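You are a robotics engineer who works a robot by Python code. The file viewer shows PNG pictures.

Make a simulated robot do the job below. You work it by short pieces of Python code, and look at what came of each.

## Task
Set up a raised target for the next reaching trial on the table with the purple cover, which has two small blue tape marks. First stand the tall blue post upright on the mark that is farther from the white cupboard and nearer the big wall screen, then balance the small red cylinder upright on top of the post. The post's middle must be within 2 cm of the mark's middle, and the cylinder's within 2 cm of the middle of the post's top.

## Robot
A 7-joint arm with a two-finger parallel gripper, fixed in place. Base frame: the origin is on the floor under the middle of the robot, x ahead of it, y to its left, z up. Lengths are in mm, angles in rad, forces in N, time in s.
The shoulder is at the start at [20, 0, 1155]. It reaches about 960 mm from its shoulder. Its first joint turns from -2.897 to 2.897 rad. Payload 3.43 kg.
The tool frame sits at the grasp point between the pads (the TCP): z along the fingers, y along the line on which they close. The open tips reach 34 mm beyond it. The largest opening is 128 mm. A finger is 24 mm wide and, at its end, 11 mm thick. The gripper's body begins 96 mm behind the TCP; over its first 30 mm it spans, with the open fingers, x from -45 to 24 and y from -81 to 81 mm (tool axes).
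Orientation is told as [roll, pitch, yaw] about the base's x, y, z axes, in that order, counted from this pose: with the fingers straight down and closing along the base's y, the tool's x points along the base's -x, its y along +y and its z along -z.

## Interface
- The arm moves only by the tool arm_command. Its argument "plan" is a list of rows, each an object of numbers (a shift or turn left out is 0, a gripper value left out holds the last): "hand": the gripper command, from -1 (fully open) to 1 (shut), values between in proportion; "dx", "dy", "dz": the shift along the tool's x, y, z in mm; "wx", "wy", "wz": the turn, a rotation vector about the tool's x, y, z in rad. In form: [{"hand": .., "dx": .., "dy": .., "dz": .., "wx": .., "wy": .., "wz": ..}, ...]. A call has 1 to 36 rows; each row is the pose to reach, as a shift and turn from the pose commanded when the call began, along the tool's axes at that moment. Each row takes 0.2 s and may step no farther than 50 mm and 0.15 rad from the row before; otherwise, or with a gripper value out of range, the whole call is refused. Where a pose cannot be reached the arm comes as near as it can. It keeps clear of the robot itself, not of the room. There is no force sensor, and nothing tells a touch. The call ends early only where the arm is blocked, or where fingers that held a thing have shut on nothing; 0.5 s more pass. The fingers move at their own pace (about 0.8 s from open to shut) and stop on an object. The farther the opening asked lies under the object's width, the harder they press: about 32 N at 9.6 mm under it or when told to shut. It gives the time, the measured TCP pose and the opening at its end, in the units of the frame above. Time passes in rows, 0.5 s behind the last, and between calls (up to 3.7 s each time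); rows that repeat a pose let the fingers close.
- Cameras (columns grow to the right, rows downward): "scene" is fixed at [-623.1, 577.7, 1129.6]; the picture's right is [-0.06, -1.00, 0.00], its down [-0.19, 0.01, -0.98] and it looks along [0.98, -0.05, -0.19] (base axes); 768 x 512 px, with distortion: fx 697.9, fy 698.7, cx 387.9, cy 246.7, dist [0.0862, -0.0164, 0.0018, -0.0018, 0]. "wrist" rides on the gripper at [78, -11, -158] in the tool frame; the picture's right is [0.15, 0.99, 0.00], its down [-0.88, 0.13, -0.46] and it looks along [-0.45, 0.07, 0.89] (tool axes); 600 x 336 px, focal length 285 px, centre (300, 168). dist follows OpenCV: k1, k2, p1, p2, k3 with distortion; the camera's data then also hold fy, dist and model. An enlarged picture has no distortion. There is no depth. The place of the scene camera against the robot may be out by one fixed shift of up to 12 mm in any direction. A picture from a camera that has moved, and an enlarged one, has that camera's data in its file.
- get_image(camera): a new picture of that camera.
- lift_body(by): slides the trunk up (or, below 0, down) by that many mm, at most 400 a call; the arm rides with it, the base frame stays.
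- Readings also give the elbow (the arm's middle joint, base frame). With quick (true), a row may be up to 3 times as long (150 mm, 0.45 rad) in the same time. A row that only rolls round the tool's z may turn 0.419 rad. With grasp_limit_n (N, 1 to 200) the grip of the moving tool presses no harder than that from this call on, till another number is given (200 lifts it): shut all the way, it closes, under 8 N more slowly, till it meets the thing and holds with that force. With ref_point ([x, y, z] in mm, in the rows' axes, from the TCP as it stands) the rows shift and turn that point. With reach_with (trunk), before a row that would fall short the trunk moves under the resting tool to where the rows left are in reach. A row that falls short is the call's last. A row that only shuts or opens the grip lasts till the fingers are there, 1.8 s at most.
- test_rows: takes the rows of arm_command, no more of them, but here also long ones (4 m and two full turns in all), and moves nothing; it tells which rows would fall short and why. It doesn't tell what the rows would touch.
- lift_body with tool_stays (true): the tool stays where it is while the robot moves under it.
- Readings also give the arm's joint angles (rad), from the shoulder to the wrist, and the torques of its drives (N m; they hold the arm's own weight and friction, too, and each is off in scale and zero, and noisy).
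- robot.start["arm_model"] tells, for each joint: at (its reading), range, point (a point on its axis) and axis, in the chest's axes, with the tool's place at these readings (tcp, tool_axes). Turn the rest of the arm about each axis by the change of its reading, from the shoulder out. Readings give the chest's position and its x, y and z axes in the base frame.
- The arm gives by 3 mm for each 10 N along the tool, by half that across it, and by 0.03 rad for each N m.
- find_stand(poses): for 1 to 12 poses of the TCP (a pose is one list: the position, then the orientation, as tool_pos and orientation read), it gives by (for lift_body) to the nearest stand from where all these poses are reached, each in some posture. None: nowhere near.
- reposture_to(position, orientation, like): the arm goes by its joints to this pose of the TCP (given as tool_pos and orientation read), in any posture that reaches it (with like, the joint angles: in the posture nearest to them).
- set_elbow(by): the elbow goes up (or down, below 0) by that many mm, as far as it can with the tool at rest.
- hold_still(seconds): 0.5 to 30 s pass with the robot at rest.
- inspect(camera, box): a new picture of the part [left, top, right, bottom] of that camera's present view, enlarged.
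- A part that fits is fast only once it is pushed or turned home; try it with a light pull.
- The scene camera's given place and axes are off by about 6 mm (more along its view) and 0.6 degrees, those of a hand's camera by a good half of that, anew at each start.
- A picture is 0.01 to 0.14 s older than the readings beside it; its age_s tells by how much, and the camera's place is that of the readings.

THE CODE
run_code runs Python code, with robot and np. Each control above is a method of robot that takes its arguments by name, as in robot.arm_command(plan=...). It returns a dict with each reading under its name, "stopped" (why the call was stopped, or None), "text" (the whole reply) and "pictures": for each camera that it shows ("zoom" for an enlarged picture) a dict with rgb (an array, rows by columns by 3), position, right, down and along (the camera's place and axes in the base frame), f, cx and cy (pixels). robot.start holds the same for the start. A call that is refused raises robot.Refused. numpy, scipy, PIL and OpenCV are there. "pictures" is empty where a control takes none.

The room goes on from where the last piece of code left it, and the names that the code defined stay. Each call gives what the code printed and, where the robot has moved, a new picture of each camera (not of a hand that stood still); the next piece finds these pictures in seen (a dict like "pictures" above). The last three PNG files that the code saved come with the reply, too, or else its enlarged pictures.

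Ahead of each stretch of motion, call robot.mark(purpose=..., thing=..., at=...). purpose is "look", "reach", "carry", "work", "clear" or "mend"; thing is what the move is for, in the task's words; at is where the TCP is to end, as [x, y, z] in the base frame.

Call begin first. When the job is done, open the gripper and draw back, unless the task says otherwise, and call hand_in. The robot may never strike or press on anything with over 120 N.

Request:
begin()

```text
The code runs in /workdir/runs/start0.
time_s: 0.0
tool_pos: [336.1, 253.2, 1107.5]
orientation: [-0.001, -0.001, -0.001]
finger_gap: 128.2
joint angles: [-0.559, 0.145, 0.129, 1.963, -0.021, 1.035, 0.698]
joint torques: [0.26, -11.97, -0.02, -7.04, -0.3, 0.05, 0.01]
elbow: [91.5, 49.7, 1505.8]
trunk travel left (down, up): [-219.0, 106.0]
chest position: [-0.1, -0.3, 1154.7]
chest axes: [[1.0, -0.0004, 0.0], [0.0004, 1.0, 0.0], [0.0, 0.0, 1.0]]
at 0 s; pictures: scene, wrist
```

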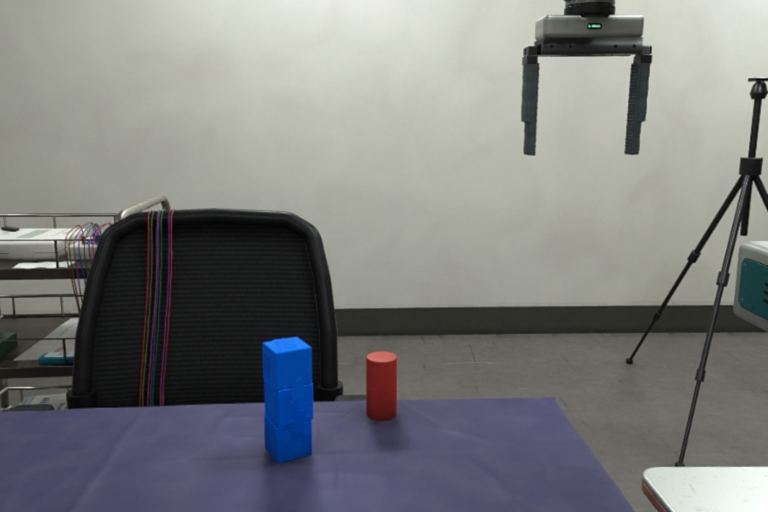

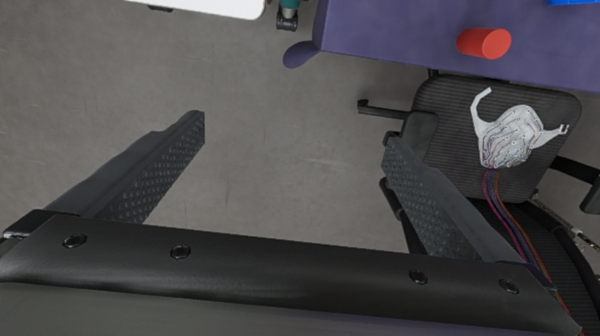

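```python
import json
from PIL import Image
s=robot.start
for k,v in s.items():
    if k!='pictures': print(k,v)
for c,p in s['pictures'].items():
    print(c,{k:v for k,v in p.items() if k!='rgb'})
    Image.fromarray(p['rgb']).resize((p['rgb'].shape[1]*2,p['rgb'].shape[0]*2),Image.LANCZOS).save(c+'0.png')
```

```text
stopped None
text time_s: 0.0
tool_pos: [336.1, 253.2, 1107.5]
orientation: [-0.001, -0.001, -0.001]
finger_gap: 128.2
joint angles: [-0.559, 0.145, 0.129, 1.963, -0.021, 1.035, 0.698]
joint torques: [0.26, -11.97, -0.02, -7.04, -0.3, 0.05, 0.01]
elbow: [91.5, 49.7, 1505.8]
trunk travel left (down, up): [-219.0, 106.0]
chest position: [-0.1, -0.3, 1154.7]
chest axes: [[1.0, -0.0004, 0.0], [0.0004, 1.0, 0.0], [0.0, 0.0, 1.0]]
time_s 0.0
tool_pos [336.1, 253.2, 1107.5]
orientation [-0.001, -0.001, -0.001]
finger_gap 128.2
joint angles [-0.559, 0.145, 0.129, 1.963, -0.021, 1.035, 0.698]
joint torques [0.26, -11.97, -0.02, -7.04, -0.3, 0.05, 0.01]
elbow [91.5, 49.7, 1505.8]
trunk travel left (down, up) [-219.0, 106.0]
chest position [-0.1, -0.3, 1154.7]
chest axes [[1.0, -0.0004, 0.0], [0.0004, 1.0, 0.0], [0.0, 0.0, 1.0]]
arm_model {'at': [-0.55798, 0.14434, 0.13003, 1.96384, -0.02182, 1.03463, 0.69813], 'range': [[-2.86234, 2.86234], [-1.46608, 2.05949], [-2.56563, 2.56563], [0.03491, 2.56563], [-2.86234, 2.86234], [-2.00713, 2.00713], [-3.00197, 3.00197]], 'point': [[20.0, 0.0, -150.0], [20.0, 0.0, 0.0], [33.2, 8.2, 106.9], [91.4, 50.1, 351.1], [179.8, 123.1, 324.9], [336.6, 254.6, 203.3], [336.6, 254.6, 133.3]], 'axis': [[0.0, 0.0, -1.0], [-0.5294, 0.8483, 0.0], [0.122, 0.0761, 0.9896], [-0.6338, 0.7733, 0.0186], [0.6589, 0.5523, -0.5107], [-0.6424, 0.7663, -0.0001], [0.0001, 0.0, -1.0]], 'slides': [False, False, False, False, False, False, False], 'tcp':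 [336.6, 254.6, -47.7], 'tool_axes': [[-1.0, 0.0004, -0.0001], [0.0004, 1.0, 0.0], [0.0001, 0.0, -1.0]]}
scene {'position': array([-623.1,  577.7, 1129.6]), 'right': array([-0.055 , -0.9985,  0.    ]), 'down': array([-0.1944,  0.0107, -0.9809]), 'along': array([ 0.9794, -0.054 , -0.1947]), 'f': 697.9, 'cx': 387.9, 'cy': 246.7, 'fy': 698.7, 'dist': array([ 0.0862, -0.0164,  0.0018, -0.0018,  0.    ]), 'model': 'radial', 'age_s': 0.065}
wrist {'position': array([ 257.8,  243.7, 1266.4]), 'right': array([-0.1454,  0.9893, -0.0011]), 'down': array([0.8811, 0.13  , 0.4548]), 'along': array([ 0.4501,  0.0651, -0.8906]), 'f': 285.1, 'cx': 300.0, 'cy': 168.0, 'age_s': 0.051}
at 0 s; pictures: scene0.png, wrist0.png
```

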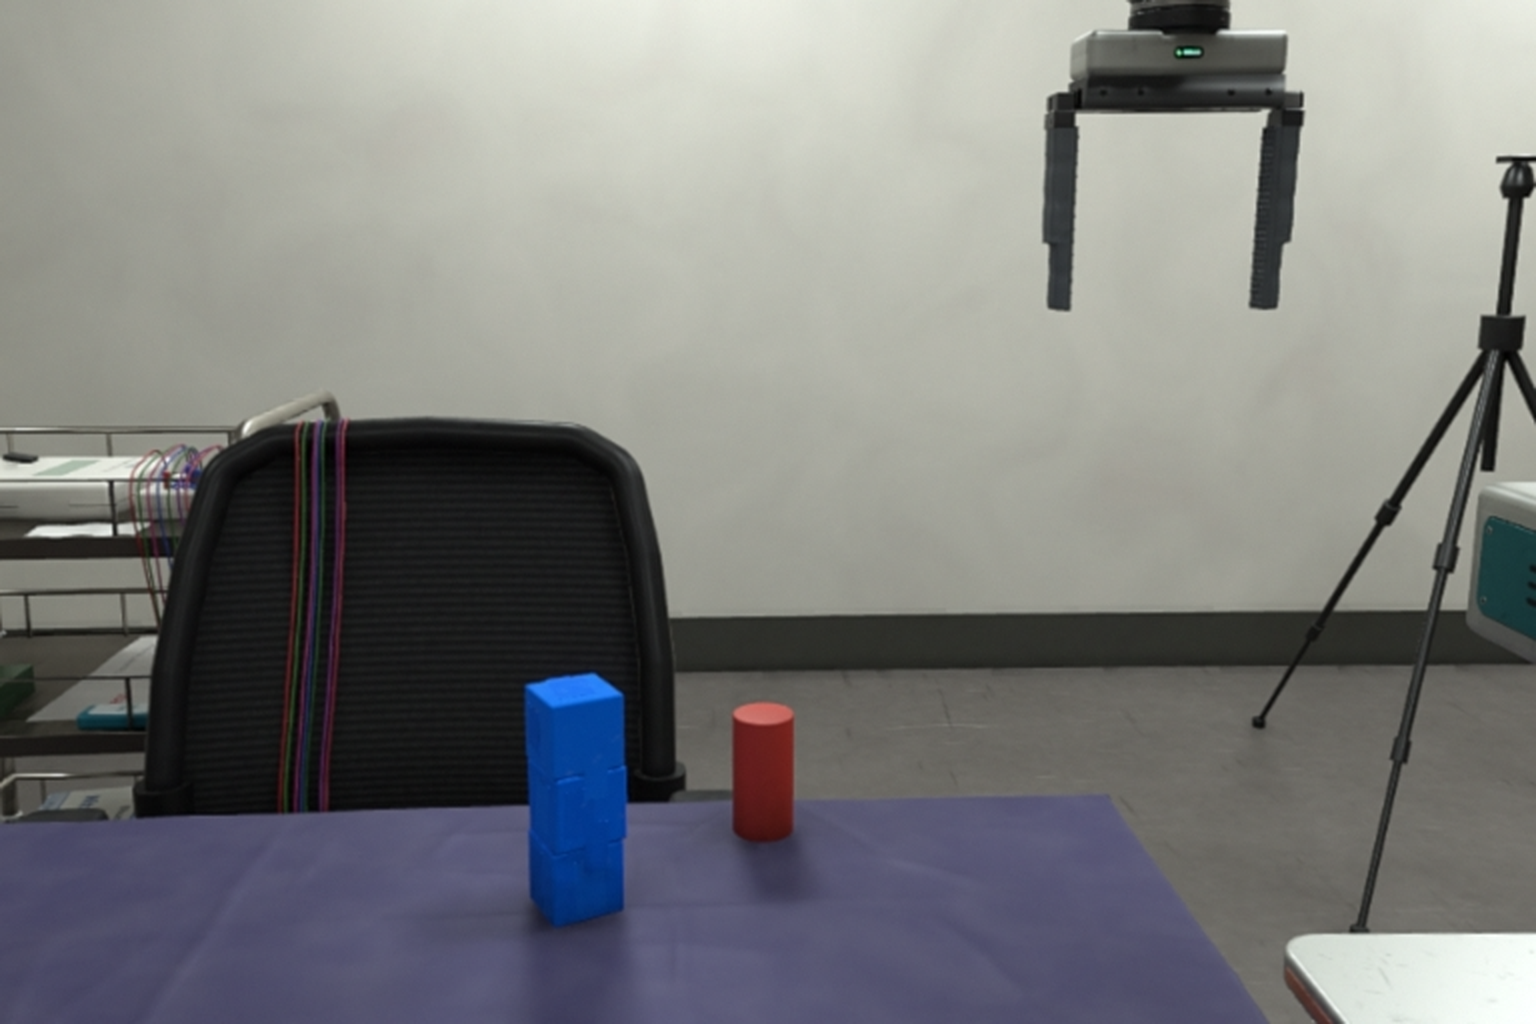

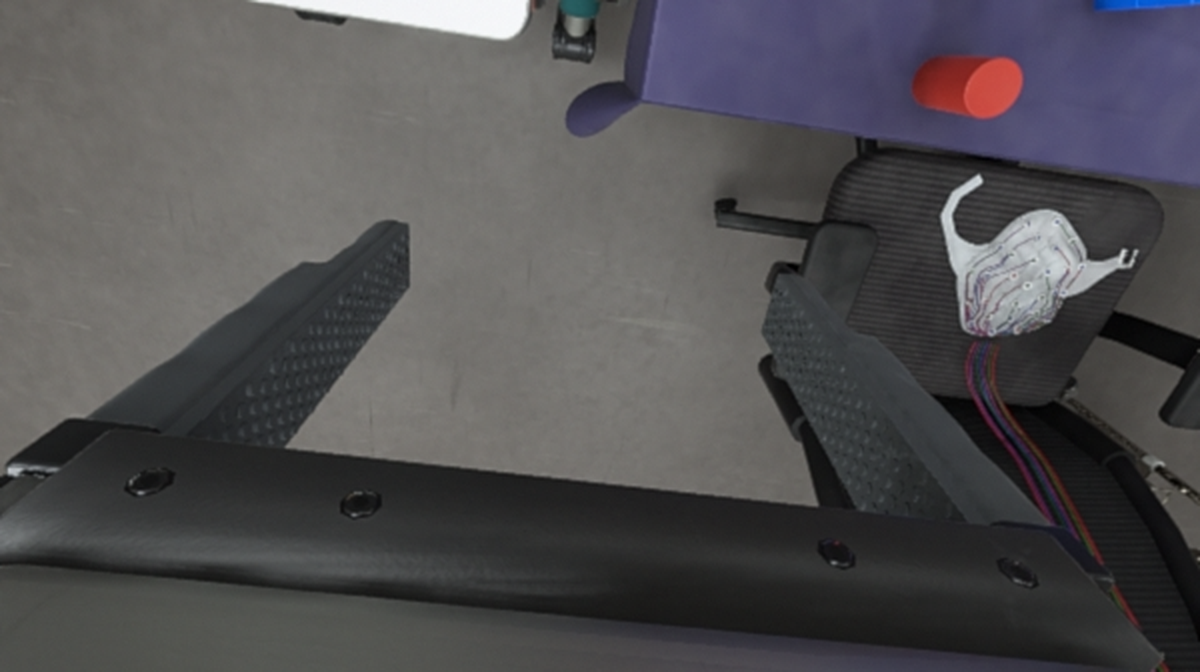

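```python
import cv2
from scipy.spatial.transform import Rotation as Rot
def ray(p,u,v):
    K=np.array([[p['f'],0,p['cx']],[0,p.get('fy',p['f']),p['cy']],[0,0,1]])
    d=p.get('dist',None)
    if d is None: d=np.zeros(5)
    x,y=cv2.undistortPoints(np.array([[[u,v]]],float),K,np.array(d,float))[0,0]
    r=x*np.array(p['right'])+y*np.array(p['down'])+np.array(p['along'])
    return np.array(p['position'],float),r/np.linalg.norm(r)
def proj(p,X):
    X=np.atleast_2d(np.array(X,float))-p['position']
    c=np.stack([X@p['right'],X@p['down'],X@p['along']],1)
    K=np.array([[p['f'],0,p['cx']],[0,p.get('fy',p['f']),p['cy']],[0,0,1]])
    d=p.get('dist',None)
    if d is None: d=np.zeros(5)
    return cv2.projectPoints(c,np.zeros(3),np.zeros(3),K,np.array(d,float))[0][:,0]
def tri(*rs):
    A=np.zeros((3,3));b=np.zeros(3)
    for o,d in rs:
        M=np.eye(3)-np.outer(d,d);A+=M;b+=M@o
    X=np.linalg.solve(A,b)
    return X,[np.linalg.norm(np.cross(X-o,d)) for o,d in rs]
def onz(p,u,v,z):
    o,d=ray(p,u,v);return o+d*(z-o[2])/d[2]
S0=s['pictures']['scene'];W0=s['pictures']['wrist']
print('cyl top',tri(ray(S0,381.7,356.7),ray(W0,496.5,43.5)))
print('corner',tri(ray(S0,555,397.5),ray(W0,320.5,49)))
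print(proj(S0,[[336,253.2+69.5,1107.5-34],[336,253.2-69.5,1107.5-34]]))
z=robot.inspect(camera='scene',box=[240,320,420,480])
Z0=z['pictures']['zoom'];print({k:v for k,v in Z0.items() if k!='rgb'},Z0['rgb'].shape)
```

```text
cyl top (array([243.72420287, 535.82711878, 809.71791179]), [np.float64(2.556552699792007), np.float64(2.556552699791972)])
corner (array([294.73654548, 287.60164729, 727.43415416]), [np.float64(3.187883310760482), np.float64(3.187883310760474)])
[[534.5627579  149.1514201 ]
 [634.92203773 148.34094768]]
{'position': array([-623.1,  577.7, 1129.6]), 'right': array([-0.055 , -0.9985,  0.    ]), 'down': array([-0.1944,  0.0107, -0.9809]), 'along': array([ 0.9794, -0.054 , -0.1947]), 'f': 2265.0, 'cx': 570.2, 'cy': -236.1, 'age_s': 0.065} (512, 768, 3)
at 0 s; pictures: 002_zoom.png
```

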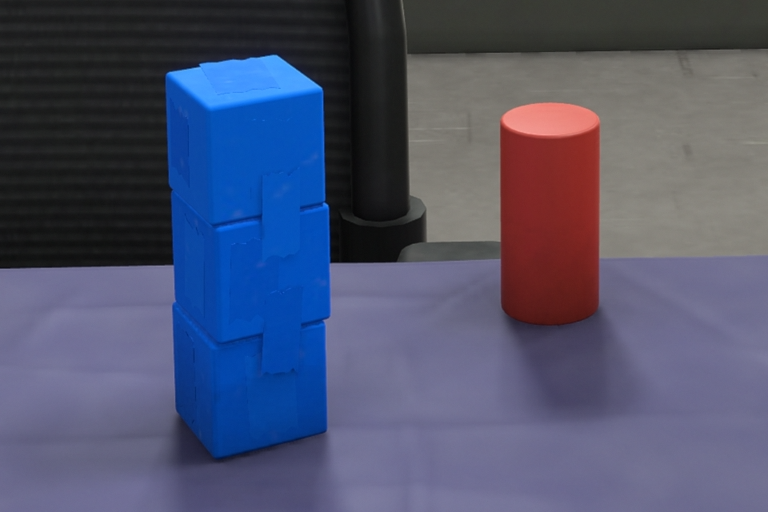

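```python
zt=729
B=[onz(Z0,*q,zt) for q in [(177,412),(217,459),(327,432)]]
print(np.round(B,1), np.linalg.norm(B[0]-B[1]),np.linalg.norm(B[2]-B[1]),(B[0]+B[2])/2)
print(np.degrees(np.arctan2(*(B[0]-B[1])[1::-1])),np.degrees(np.arctan2(*(B[2]-B[1])[1::-1])))
for h in (855,860,865):
    T=[onz(Z0,*q,h) for q in [(166,72),(211,106),(323,88),(277,55)]]
    print(h,np.round(T,1),np.mean(T,0))
print('cyl base',onz(Z0,550,305,zt))
print('view limit',onz(S0,0,511,zt),onz(S0,384,511,zt),onz(S0,633,511,zt),onz(S0,0,412,zt))
R0=np.diag([-1.,1,-1])
def RM(rpy): return Rot.from_euler('xyz',rpy).as_matrix()@R0
def RPY(R): return Rot.from_matrix(R@R0.T).as_euler('xyz')
cmdP=np.array(s['tool_pos']);cmdR=RM(s['orientation'])
def rows_from(poses,hands=None):
    out=[]
    for i,(P,R) in enumerate(poses):
        d=cmdR.T@(P-cmdP);w=Rot.from_matrix(cmdR.T@R).as_rotvec()
        r=dict(dx=float(d[0]),dy=float(d[1]),dz=float(d[2]),wx=float(w[0]),wy=float(w[1]),wz=float(w[2]))
        if hands is not None and hands[i] is not None: r['hand']=float(hands[i])
        out.append(r)
    return out
def ease(n,a=0.25):
    t=(np.arange(n)+0.5)/n
    v=np.minimum(1,np.minimum(t,1-t)/a); v=np.sin(v*np.pi/2)
    return np.cumsum(v)/v.sum()
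def line(P,rpy,n):
    r0=RPY(cmdR);P=np.array(P,float);rpy=np.array(rpy,float)
    return [(cmdP+(P-cmdP)*t,RM(r0+(rpy-r0)*t)) for t in ease(n)]
def steps(poses):
    q=[(cmdP,cmdR)]+poses
    return max(np.linalg.norm(a[0]-b[0]) for a,b in zip(q,q[1:])),max(Rot.from_matrix(a[1].T@b[1]).magnitude() for a,b in zip(q,q[1:]))
ps=line([60,560,1140],[0,np.radians(-58),np.radians(125)],22)
print(steps(ps))
print(robot.test_rows(plan=rows_from(ps))['text'])
a=robot.inspect(camera='scene',box=[0,380,330,512])
b=robot.inspect(camera='scene',box=[330,380,660,512])
```

```text
[[163.4 680.8 729. ]
 [127.1 662.5 729. ]
 [144.9 624.4 729. ]] 40.689076580494 42.146653839250305 [154.16499933 652.59955801 729.        ]
26.736538410821275 -64.97372964097572
855 [[182.6 682.8 855. ]
 [144.8 662.6 855. ]
 [161.7 624.  855. ]
 [200.  643.3 855. ]] [172.28894144 653.18187296 855.        ]
860 [[167.9 680.9 860. ]
 [130.8 661.  860. ]
 [147.4 623.2 860. ]
 [185.1 642.1 860. ]] [157.80625861 651.80747615 860.        ]
865 [[153.3 679.  865. ]
 [116.8 659.5 865. ]
 [133.1 622.3 865. ]
 [170.1 640.9 865. ]] [143.32357577 650.43307933 865.        ]
cyl base [248.4865998  537.98031319 729.        ]
view limit [ 57.70749009 929.40749457 729.        ] [ 24.9944222  545.73181498 729.        ] [ 15.18182043 294.71496767 729.        ] [ 298.32813642 1042.43178141  729.        ]
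(np.float64(22.967152567861895), 0.13346673357742617)
every row is in reach
at 0 s; pictures: scene, wrist, 004_zoom.png, 005_zoom.png
```

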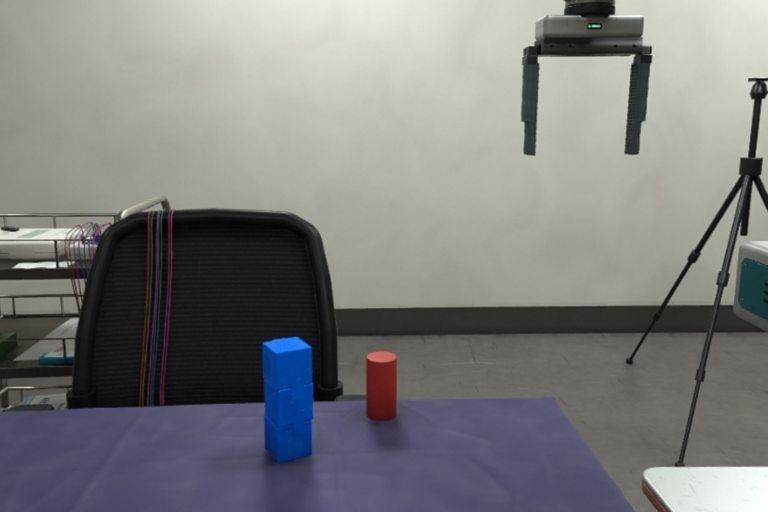

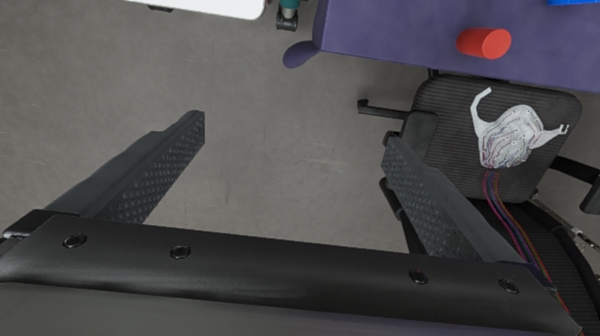

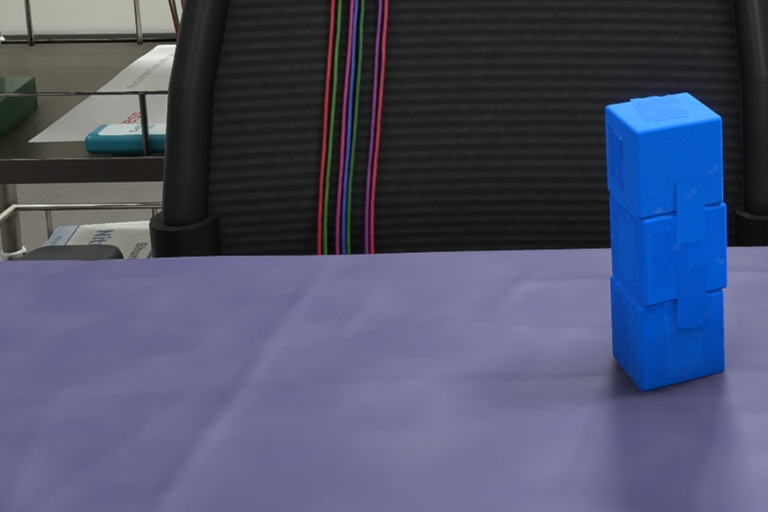

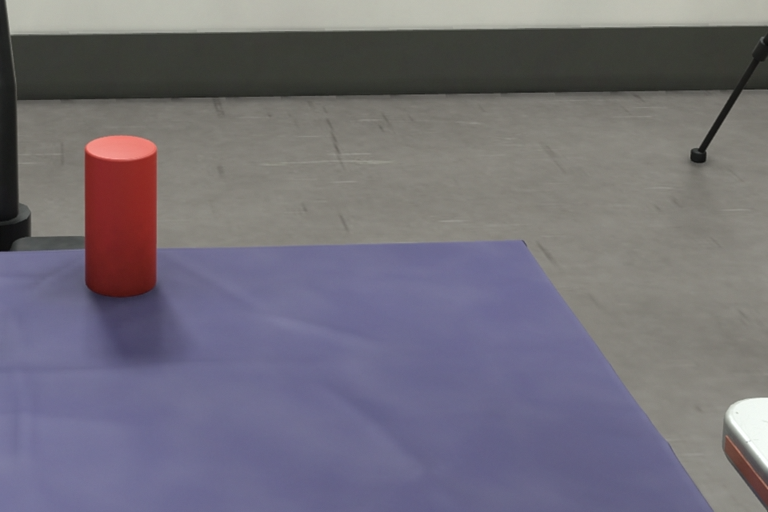

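```python
def go(poses,hands=None,**kw):
    global cmdP,cmdR
    r=robot.arm_command(plan=rows_from(poses,hands),**kw)
    print(r['text'])
    if r['stopped'] is None: cmdP,cmdR=poses[-1][0].copy(),poses[-1][1].copy()
    else: cmdP,cmdR=np.array(r['tool_pos']),RM(r['orientation'])
    return r
ps=line([190,530,1075],[0,np.radians(-58),np.radians(135)],22)
print(steps(ps))
t=robot.test_rows(plan=rows_from(ps))['text'];print(t)
if 'every row' in t and steps(ps)[1]<0.15:
    robot.mark(purpose='look',thing='blue tape marks, white cupboard and big wall screen',at=[190,530,1075])
    r=go(ps)
```

```text
(np.float64(17.456018511712177), 0.14230887958040964)
every row is in reach
time_s: 4.8
tool_pos: [191.1, 530.6, 1075.9]
orientation: [-0.004, -1.012, 2.356]
finger_gap: 128.2
joint angles: [-0.379, 0.682, 0.653, 1.791, 0.866, 0.853, -2.08]
joint torques: [0.46, -16.5, 4.43, -5.62, 0.57, 0.45, -0.07]
elbow: [242.8, 114.8, 1415.9]
joints allow a turn about the tool's z of: [5.236, -2.443]
trunk travel left (down, up): [-219.0, 106.0]
chest position: [-0.1, -0.3, 1154.7]
chest axes: [[1.0, 0.0, 0.0], [0.0, 1.0, 0.0], [0.0, 0.0, 1.0]]
at 5 s; pictures: scene, wrist
```

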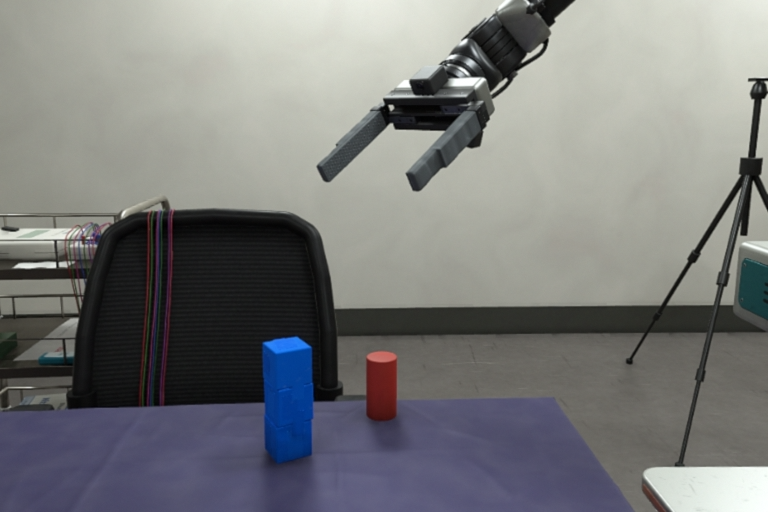

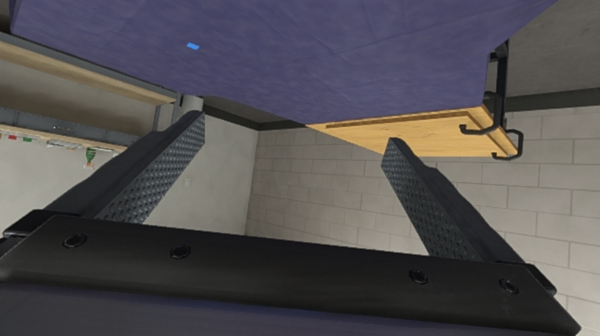

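```python
W1=seen['wrist'];S1=seen['scene'];r1=r
print({k:v for k,v in W1.items() if k!='rgb'})
Image.fromarray(W1['rgb']).rotate(180).resize((1500,840),Image.LANCZOS).save('w1.png')
print('mark',onz(W1,193,46,zt))
for q in [(0,0),(150,0),(300,0),(555,0),(0,30),(305,124),(485,105),(490,55)]:
    print(q,onz(W1,*q,zt))
print('room corner',onz(W1,259,122,0), onz(W1,599,88,0))
a=robot.inspect(camera='wrist',box=[0,20,260,220]);Image.fromarray(a['pictures']['zoom']['rgb']).rotate(180).resize((1200,672),Image.LANCZOS).save('w1a.png')
b=robot.inspect(camera='wrist',box=[143,18,243,74]);Z1=b['pictures']['zoom'];Image.fromarray(Z1['rgb']).save('w1b.png')
```

```text
{'position': array([ 320.7,  414.2, 1094.8]), 'right': array([-0.6471, -0.7519, -0.1262]), 'down': array([-0.1495, -0.0373,  0.988 ]), 'along': array([-0.7476,  0.6583, -0.0882]), 'f': 285.1, 'cx': 300.0, 'cy': 168.0, 'age_s': 0.042}
mark [ -27.06615992 1168.84858132  729.        ]
(0, 0) [ 335.27101465 1415.43811481  729.        ]
(150, 0) [ 127.47633572 1065.78507503  729.        ]
(300, 0) [-39.15728029 785.39314837 729.        ]
(555, 0) [-257.59843672  417.82543801  729.        ]
(0, 30) [ 325.4940197  1652.17199926  729.        ]
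(305, 124) [-787.5384293  1394.41823872  729.        ]
(485, 105) [-747.71429082  582.4375856   729.        ]
(490, 55) [-405.57713623  525.77137749  729.        ]
room corner [-2687.13337121  4099.67482917     0.        ] [-2723.82460462   150.73781911     0.        ]
at 5 s; pictures: w1.png, w1a.png, w1b.png
```

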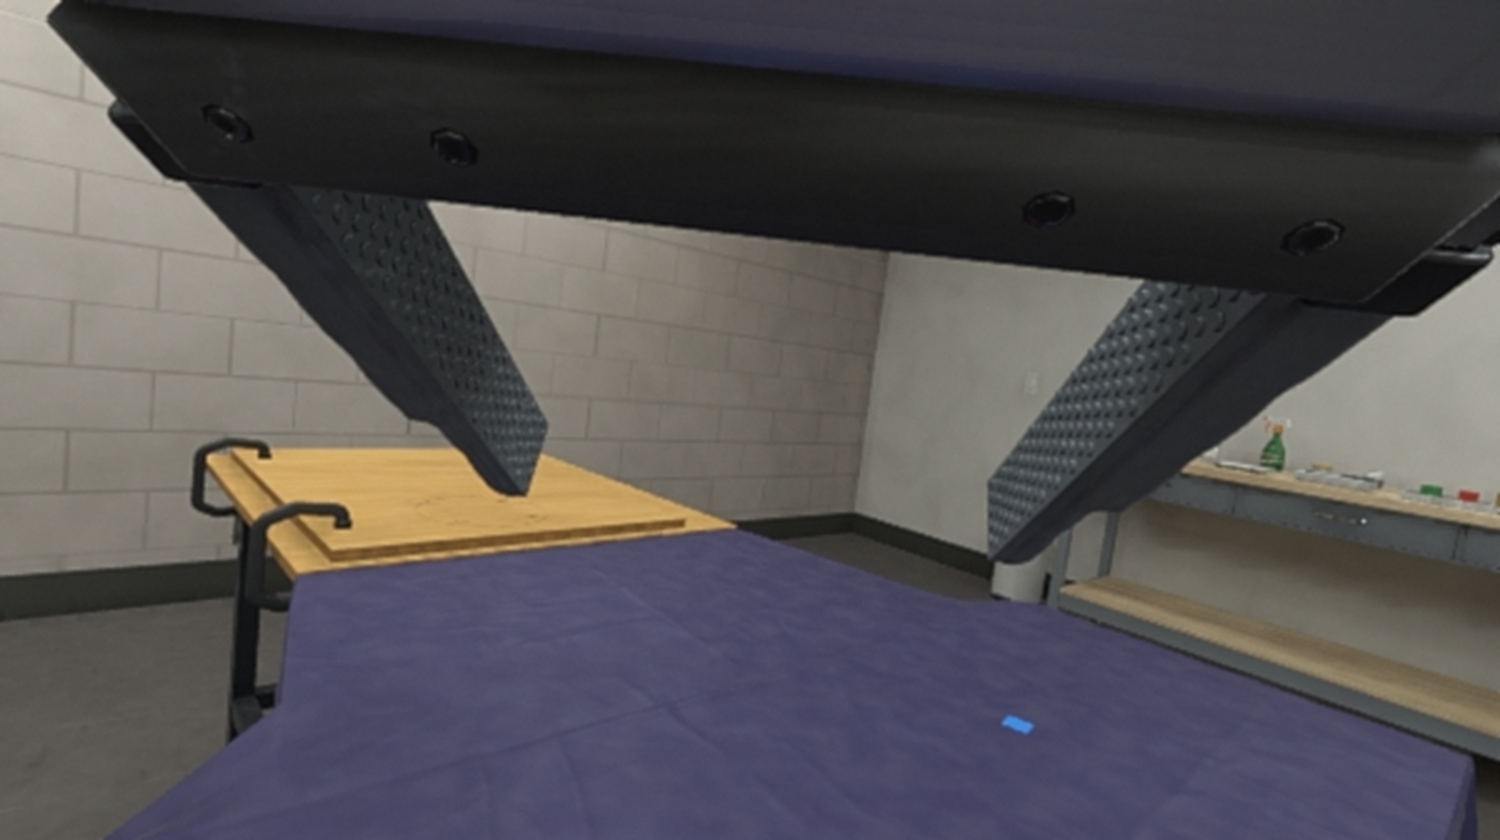

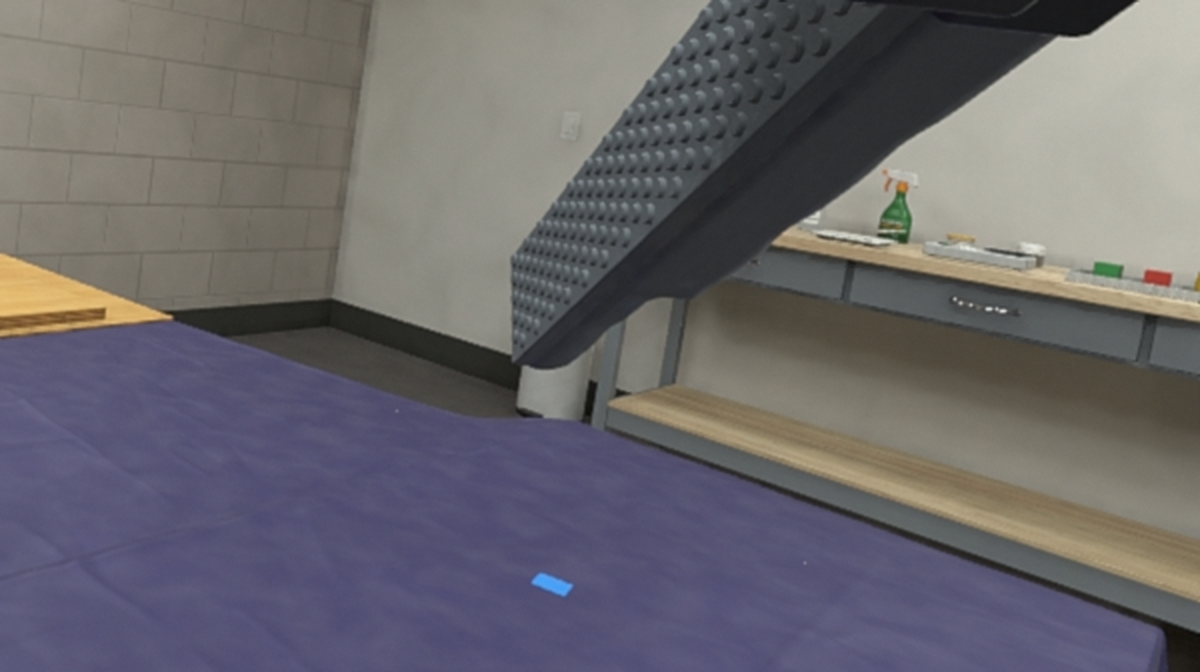

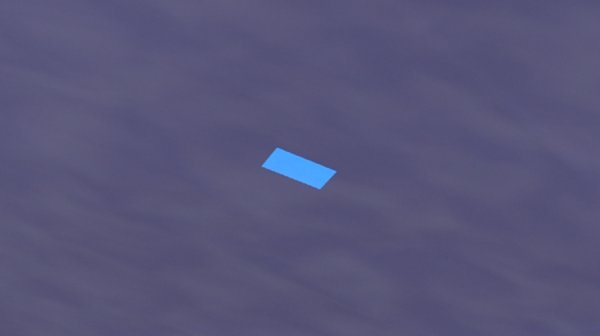

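```python
print('far mark',onz(Z1,299.5,169,zt))
ps=line([185,575,1030],[0,np.radians(-54),np.radians(92)],8)
print(steps(ps))
t=robot.test_rows(plan=rows_from(ps))['text'];print(t)
if 'every row' in t and steps(ps)[1]<0.15:
    robot.mark(purpose='look',thing='white cupboard',at=[185,575,1030])
    r=go(ps)
    w=robot.get_image(camera='wrist')['pictures']['wrist']
    Image.fromarray(w['rgb']).rotate(180).resize((1500,840),Image.LANCZOS).save('w2.png')
```

```text
far mark [ -27.47795008 1170.02848105  729.        ]
(np.float64(9.652882366388729), 0.11397457805212748)
every row is in reach
time_s: 7.1
tool_pos: [185.9, 577.6, 1029.8]
orientation: [0.005, -0.944, 1.601]
finger_gap: 128.2
joint angles: [-0.754, 0.529, 0.447, 2.112, 2.47, 0.368, -2.958]
joint torques: [0.15, -16.13, 2.23, -5.67, -0.24, 1.05, 0.06]
elbow: [160.7, 153.5, 1449.6]
joints allow a turn about the tool's z of: [6.283, -0.698]
trunk travel left (down, up): [-219.0, 106.0]
chest position: [-0.6, -0.7, 1157.3]
chest axes: [[1.0, 0.0, 0.0], [0.0, 1.0, 0.0], [0.0, 0.0, 1.0]]
at 7 s; pictures: scene, wrist, w2.png
```

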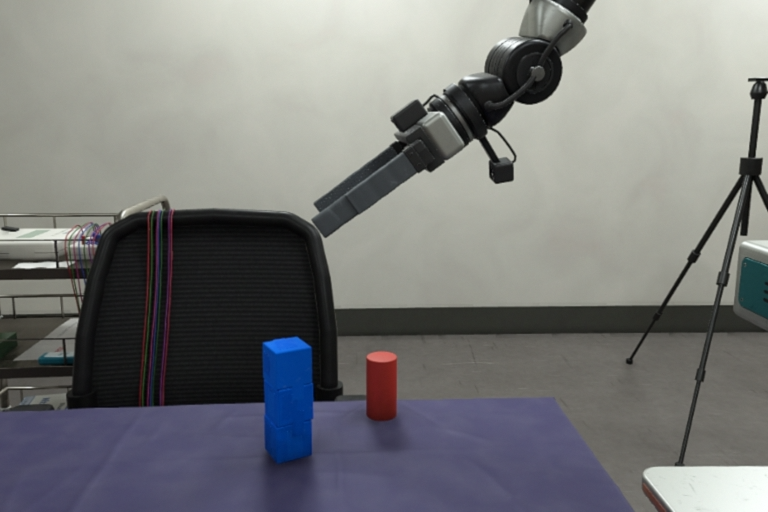

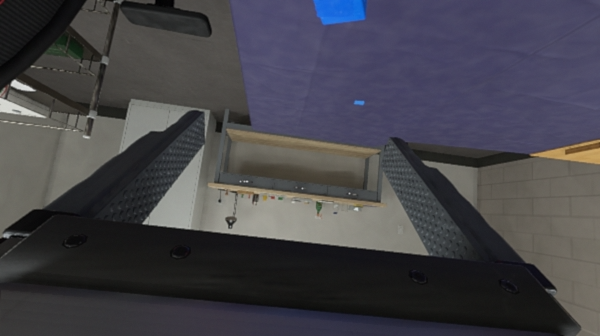

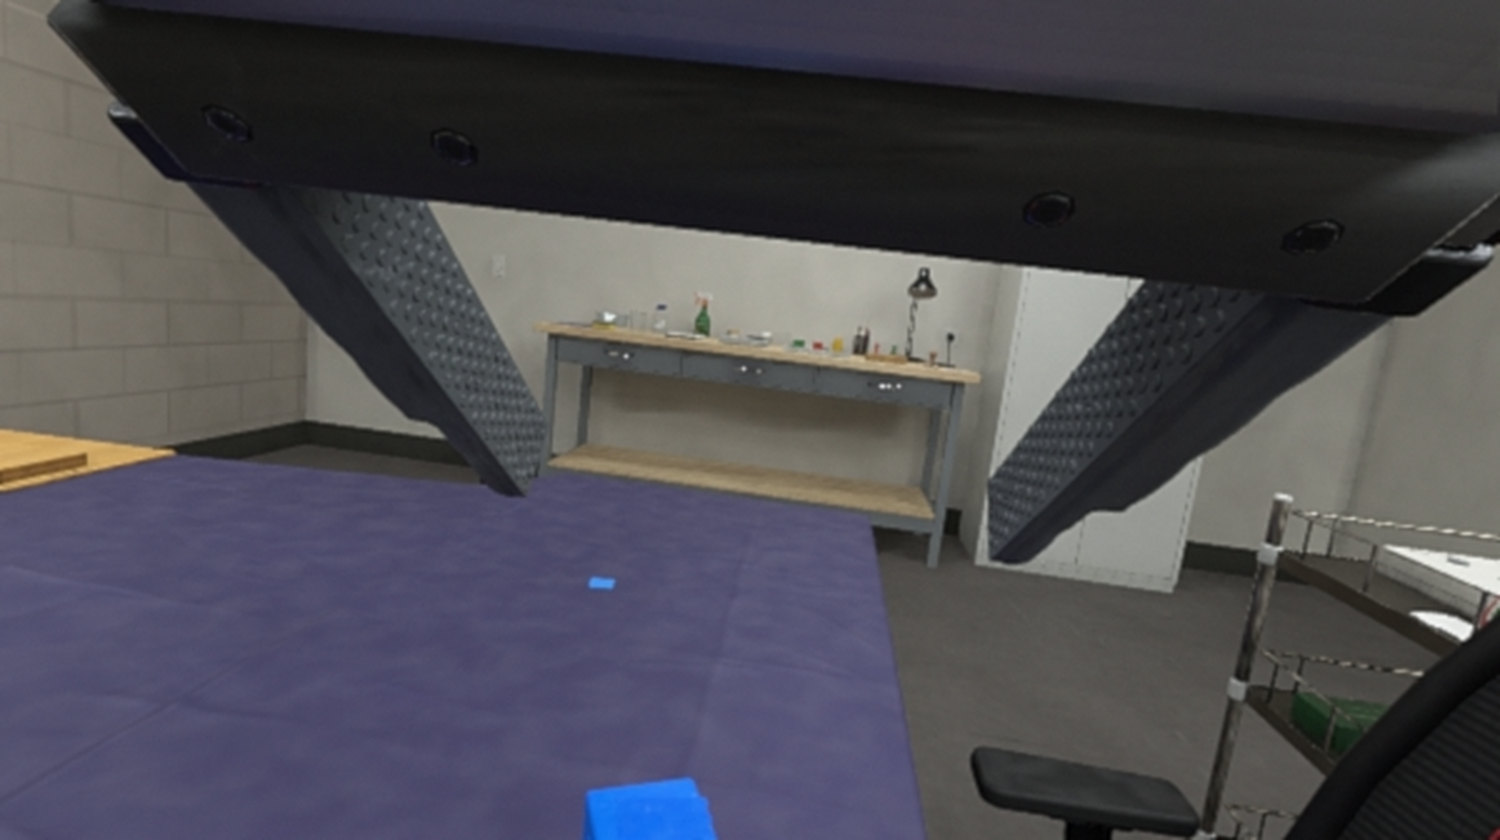

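```python
W2=seen['wrist'];S2=seen['scene'];r2=r
print('cupboard',onz(W2,131,99,0),onz(W2,209,110,0))
Z2=robot.inspect(camera='wrist',box=[290,0,390,56])['pictures']['zoom']
Z2m=robot.inspect(camera='wrist',box=[309,75,409,131])['pictures']['zoom']
print('far mark',onz(W2,359.5,102.5,zt))
print('post top far corners',onz(W2,323,24.5,860),onz(W2,365.5,20,860))
ps=line([181,597,932],[0,np.radians(-35),np.radians(116)],8)
print(steps(ps))
t=robot.test_rows(plan=rows_from(ps))['text'];print(t)
if 'every row' in t:
    robot.mark(purpose='reach',thing='tall blue post',at=[154,652,845])
    r=go(ps,hands=list(-1+0.7*ease(8)))
```

```text
cupboard [1873.69550163 3717.9578096     0.        ] [ 995.38248232 3689.81085129    0.        ]
far mark [ -23.41504865 1156.89146892  729.        ]
post top far corners [167.564207   677.95798547 860.        ] [127.36190185 659.18362658 860.        ]
(np.float64(15.199870084553346), 0.08078158955924267)
every row is in reach
time_s: 9.1
tool_pos: [180.3, 598.7, 932.1]
orientation: [0.0, -0.614, 2.024]
finger_gap: 82.8
joint angles: [-0.986, 0.768, 0.187, 1.716, 0.923, 0.443, -1.733]
joint torques: [-0.04, -19.52, 0.97, -6.22, -0.04, 0.0, -0.03]
elbow: [164.5, 232.7, 1389.5]
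joints allow a turn about the tool's z of: [4.887, -2.793]
trunk travel left (down, up): [-219.0, 106.0]
chest position: [-0.6, 0.2, 1153.7]
chest axes: [[1.0, 0.0, 0.0001], [0.0, 1.0, 0.0], [-0.0001, 0.0, 1.0]]
at 9 s; pictures: scene, wrist, 016_zoom.png, 017_zoom.png
```

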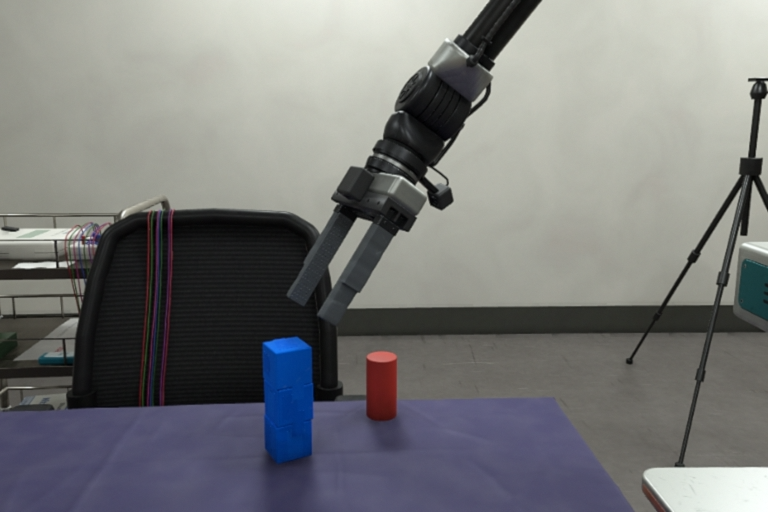

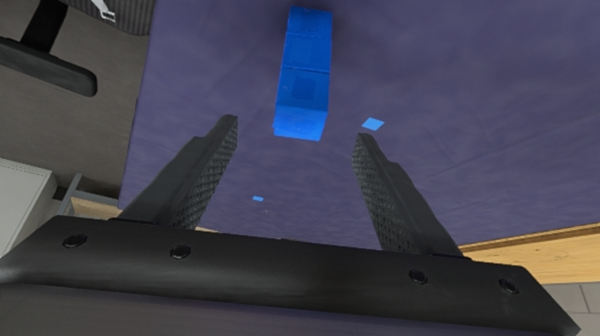

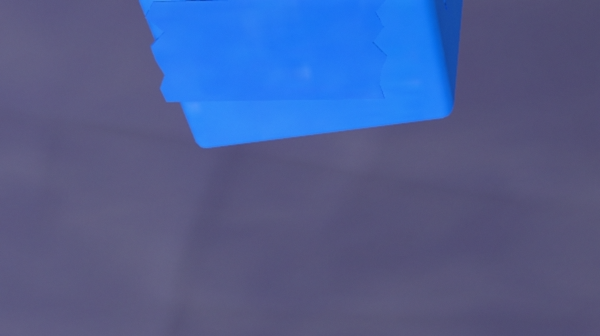

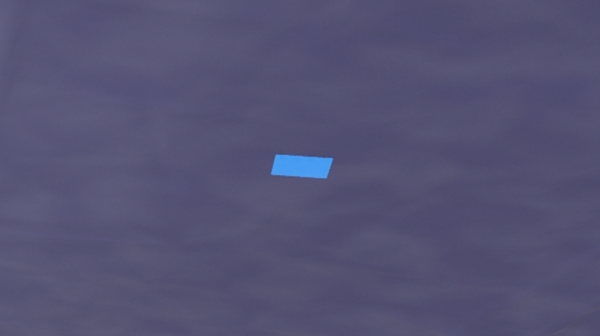

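```python
W3=seen['wrist'];S3=seen['scene'];r3=r
print({k:v for k,v in W3.items() if k!='rgb'})
print('near mark',onz(W3,373,124,zt),'far',onz(W3,258,198.5,zt))
Z3t=robot.inspect(camera='wrist',box=[220,70,400,170])['pictures']['zoom']
Z3b=robot.inspect(camera='wrist',box=[240,0,380,78])['pictures']['zoom']
Z3s=robot.inspect(camera='scene',box=[220,250,400,370])['pictures']['zoom']
def sv(p,n,k=2): Image.fromarray(p['rgb']).resize((p['rgb'].shape[1]*k,p['rgb'].shape[0]*k),Image.LANCZOS).save(n)
sv(Z3t,'a.png');sv(Z3b,'b.png');sv(Z3s,'c.png')
```

```text
{'position': array([ 256.6,  465.3, 1018. ]), 'right': array([-0.8371, -0.5404, -0.0845]), 'down': array([-0.3174,  0.3541,  0.8797]), 'along': array([-0.4454,  0.7633, -0.468 ]), 'f': 285.1, 'cx': 300.0, 'cy': 168.0, 'age_s': 0.039}
near mark [-25.63157977 728.82863746 729.        ] far [ -28.0784457  1169.56008261  729.        ]
at 9 s; pictures: a.png, b.png, c.png
```

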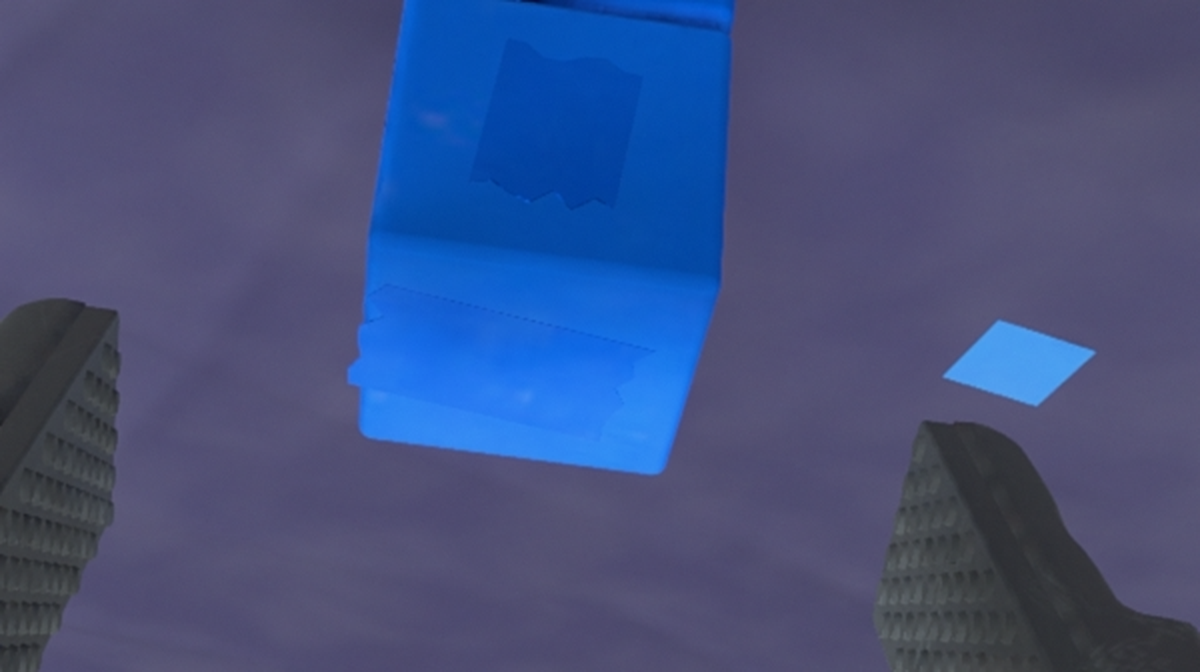

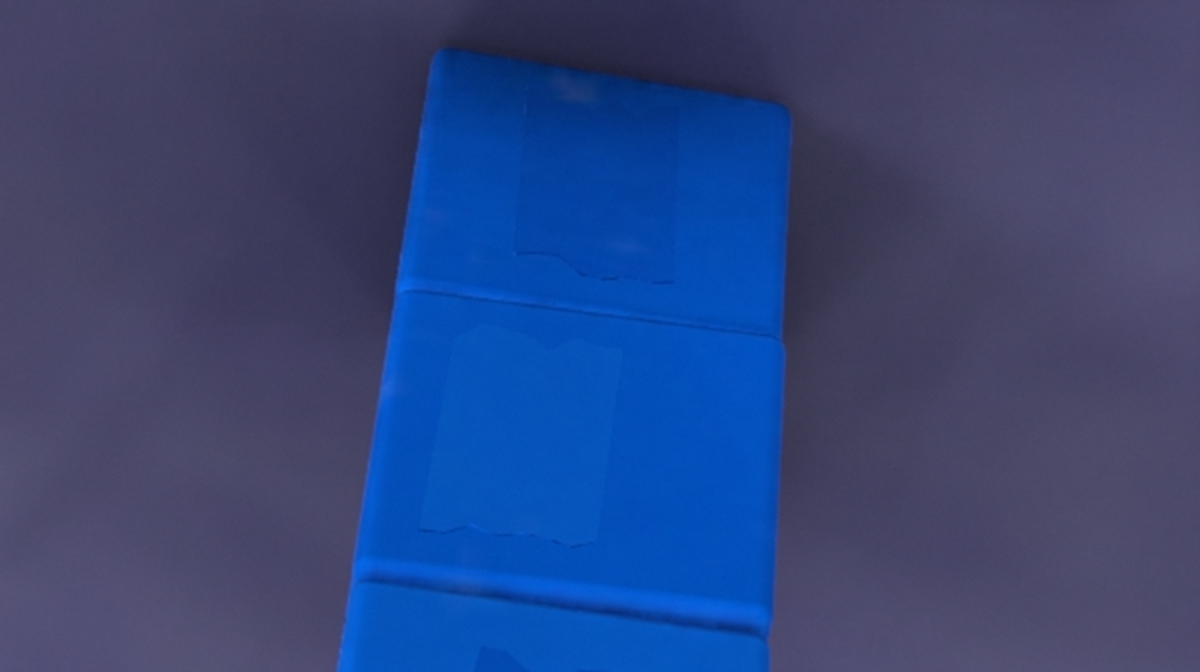

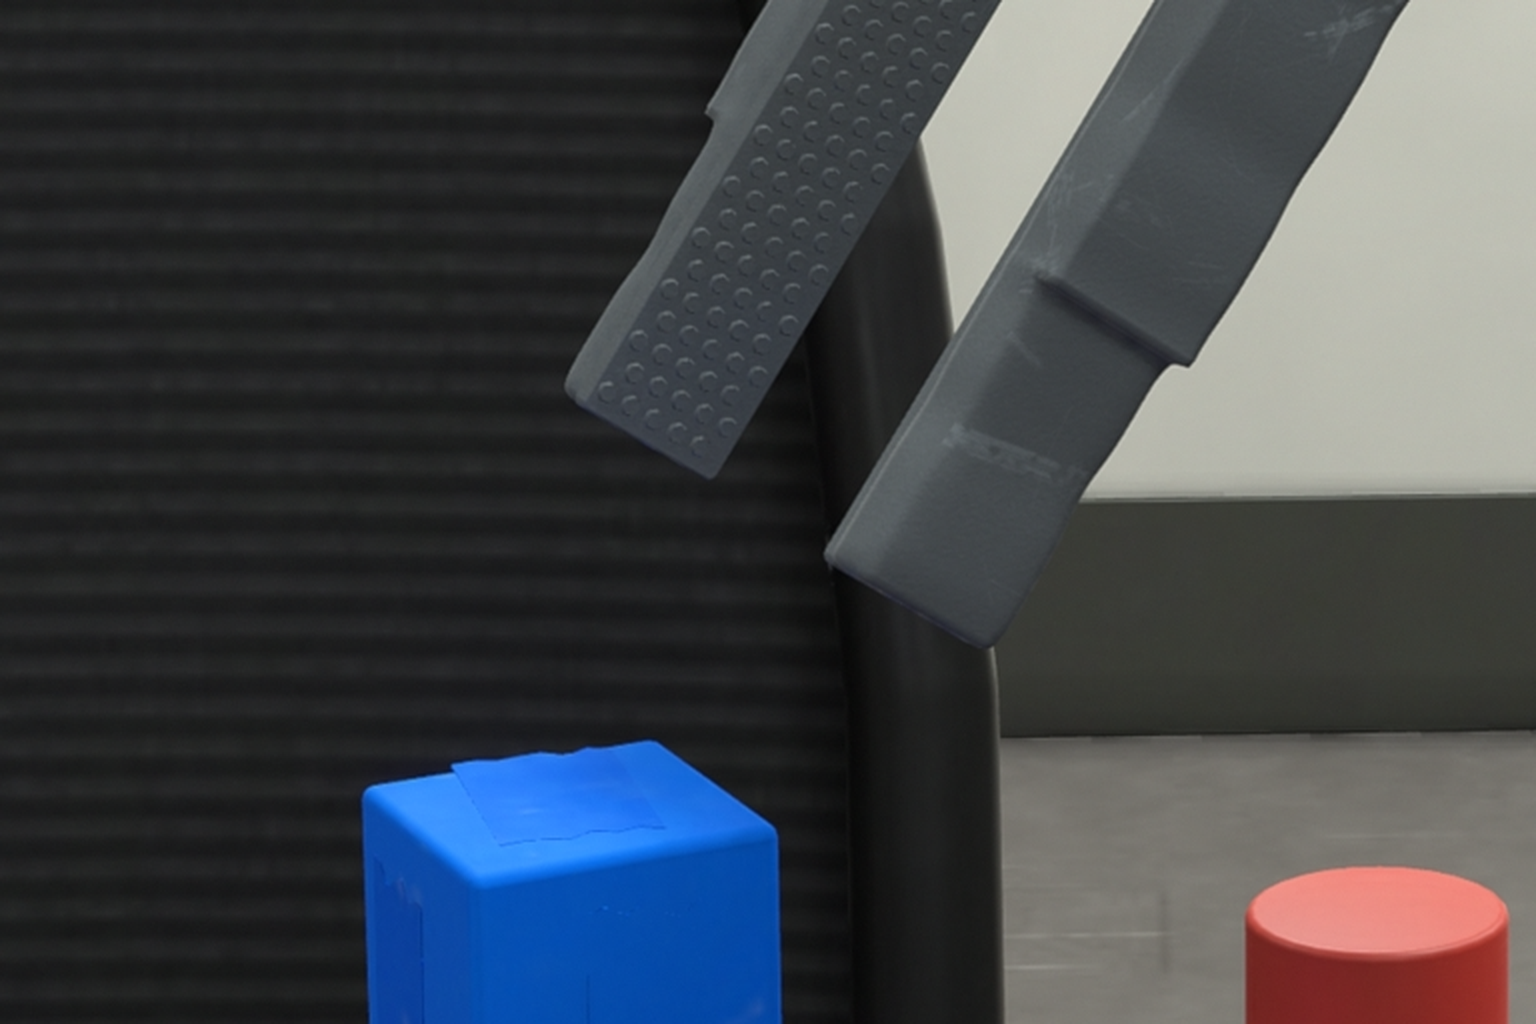

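```python
from scipy.optimize import least_squares
def adj(p,x):
    C=np.stack([p['right'],p['down'],p['along']],1)
    C2=C@Rot.from_rotvec(x[3:6]).as_matrix()
    q=dict(p);q['position']=np.array(p['position'])+C@x[:3];q['right'],q['down'],q['along']=C2.T
    return q
def toolpt(r,v): return np.array(r['tool_pos'])+RM(r['orientation'])@np.array(v,float)
def corner(c,yaw,w,a,b,z):
    f=np.array([np.cos(yaw),np.sin(yaw)]);l=np.array([-f[1],f[0]])
    return np.r_[np.array(c)+f*a*w/2+l*b*w/2,z]
def obs(x):
    xs,xw=x[:6],x[6:12];z,px,py,yw,w,h,cx,cy,ch,m1x,m1y,m2x,m2y,tx,ty=x[12:27]
    O=[]
    def S(p,X,uv,sg): O.append((proj(adj(p,xs),X)[0]-np.array(uv))/sg)
    def W(p,X,uv,sg): O.append((proj(adj(p,xw),X)[0]-np.array(uv))/sg)
    T=lambda a,b:corner((px,py),yw,w,a,b,z+h);Bm=lambda a,b:corner((px,py),yw,w,a,b,z)
    H=lambda u,v:(u/2,v/2)
    S(Z3s,T(1,-1),H(360,788),3);S(Z3s,T(1,1),H(482,882),3);S(Z3s,T(-1,1),H(780,826),3);S(Z3s,T(-1,-1),H(654,738),3)
    S(Z0,Bm(1,-1),(176,412),3);S(Z0,Bm(1,1),(217,460),3);S(Z0,Bm(-1,1),(328,433),3)
    W(Z3t,T(1,-1),H(358,437),3);W(Z3t,T(1,1),H(665,476),3);W(Z3t,T(-1,1),H(722,276),3);W(Z3t,T(-1,-1),H(369,231),3)
    W(Z3b,Bm(-1,-1),H(433,46),4);W(Z3b,Bm(-1,1),H(793,104),4)
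    W(Z2,T(1,-1),(200,150),8);W(Z2,T(1,1),(455,117),8)
    g=r3['finger_gap']/2
    S(Z3s,toolpt(r3,[12,-g,34]),H(712,481),4);S(Z3s,toolpt(r3,[-12,-g,34]),H(584,406),4)
    W(Z3t,toolpt(r3,[12,-g,34]),H(119,310),4);W(Z3t,toolpt(r3,[12,g,34]),H(921,420),4)
    S(S0,toolpt(s,[0,69.5,34]),(529.5,154.5),1.2);S(S0,toolpt(s,[0,-69.5,34]),(632,153.8),1.2)
    S(Z3s,[cx,cy,z+ch],H(1377,911),2);S(Z0,[cx,cy,z],(550,305),2);W(W0,[cx,cy,z+ch],(496.5,43.5),1.5)
    S(S0,[tx,ty,z],(555,397.5),2);W(W0,[tx,ty,z],(320.5,49),2)
    W(Z3t,[m1x,m1y,z],H(1019,364),2)
    W(Z1,[m2x,m2y,z],(299.5,169),6);W(Z2m,[m2x,m2y,z],(302,166.5),6);W(W3,[m2x,m2y,z],(258,198.5),1)
    return O
def res(x):
    return np.r_[np.concatenate(obs(x)),x[:3]/np.array([7,7,10]),x[3:6]/0.008,x[6:9]/3,x[9:12]/0.005]
x0=np.r_[np.zeros(12),729,154,652,np.radians(116),44,131,246,537,80,-26,729,-27,1169,295,288]
sol=least_squares(res,x0);X=sol.x
sd=np.sqrt(np.diag(np.linalg.inv(sol.jac.T@sol.jac)))
np.set_printoptions(suppress=True,precision=3)
print(X[:12]);print(X[12:],np.degrees(X[15]));print(sd[12:]);print(np.round(sol.fun,1))
print(robot.find_stand(poses=[[-26,729,845,0,-0.61,2.02],[-26,729,990,0,-0.61,2.02],[246,537,795,0,-0.61,1.6]])['text'])
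```

```text
[ 3.414 -2.75  10.888  0.005  0.005 -0.004  1.496  0.197  3.398 -0.001
  0.     0.005]
[ 739.062  156.394  642.181    2.039   42.677  129.044  247.919  529.17
   79.723  -18.657  721.464  -20.39  1144.222  294.549  285.402] 116.84379962393776
[1.163 0.673 0.714 0.01  0.443 0.869 1.669 0.786 0.966 2.086 1.978 3.679
 6.664 2.964 2.389]
[ 0.1  0.2 -0.8  0.1  0.2  0.5  0.   0.4 -0.3 -0.8  0.5 -0.2  0.7 -0.9
  0.4 -0.2 -0.2 -0.3 -0.1  0.9 -0.1  0.7  0.2 -0.2  0.  -0.8  0.1  0.2
 -0.   0.1  0.3 -0.2 -0.2 -0.4  0.8 -0.4 -0.8 -0.6  0.6 -0.3 -0.6 -0.1
  0.2  0.  -0.2  0.7 -0.   0.8 -0.2  0.1 -0.2 -0.1 -0.  -0.   0.1 -0.4
 -0.3  0.4  0.2  0.1  0.5 -0.4  1.1  0.6  0.6 -0.4  0.5  0.1  1.1 -0.2
  0.   0.9]
by: 0.0
at 9 s; pictures: scene, wrist
```

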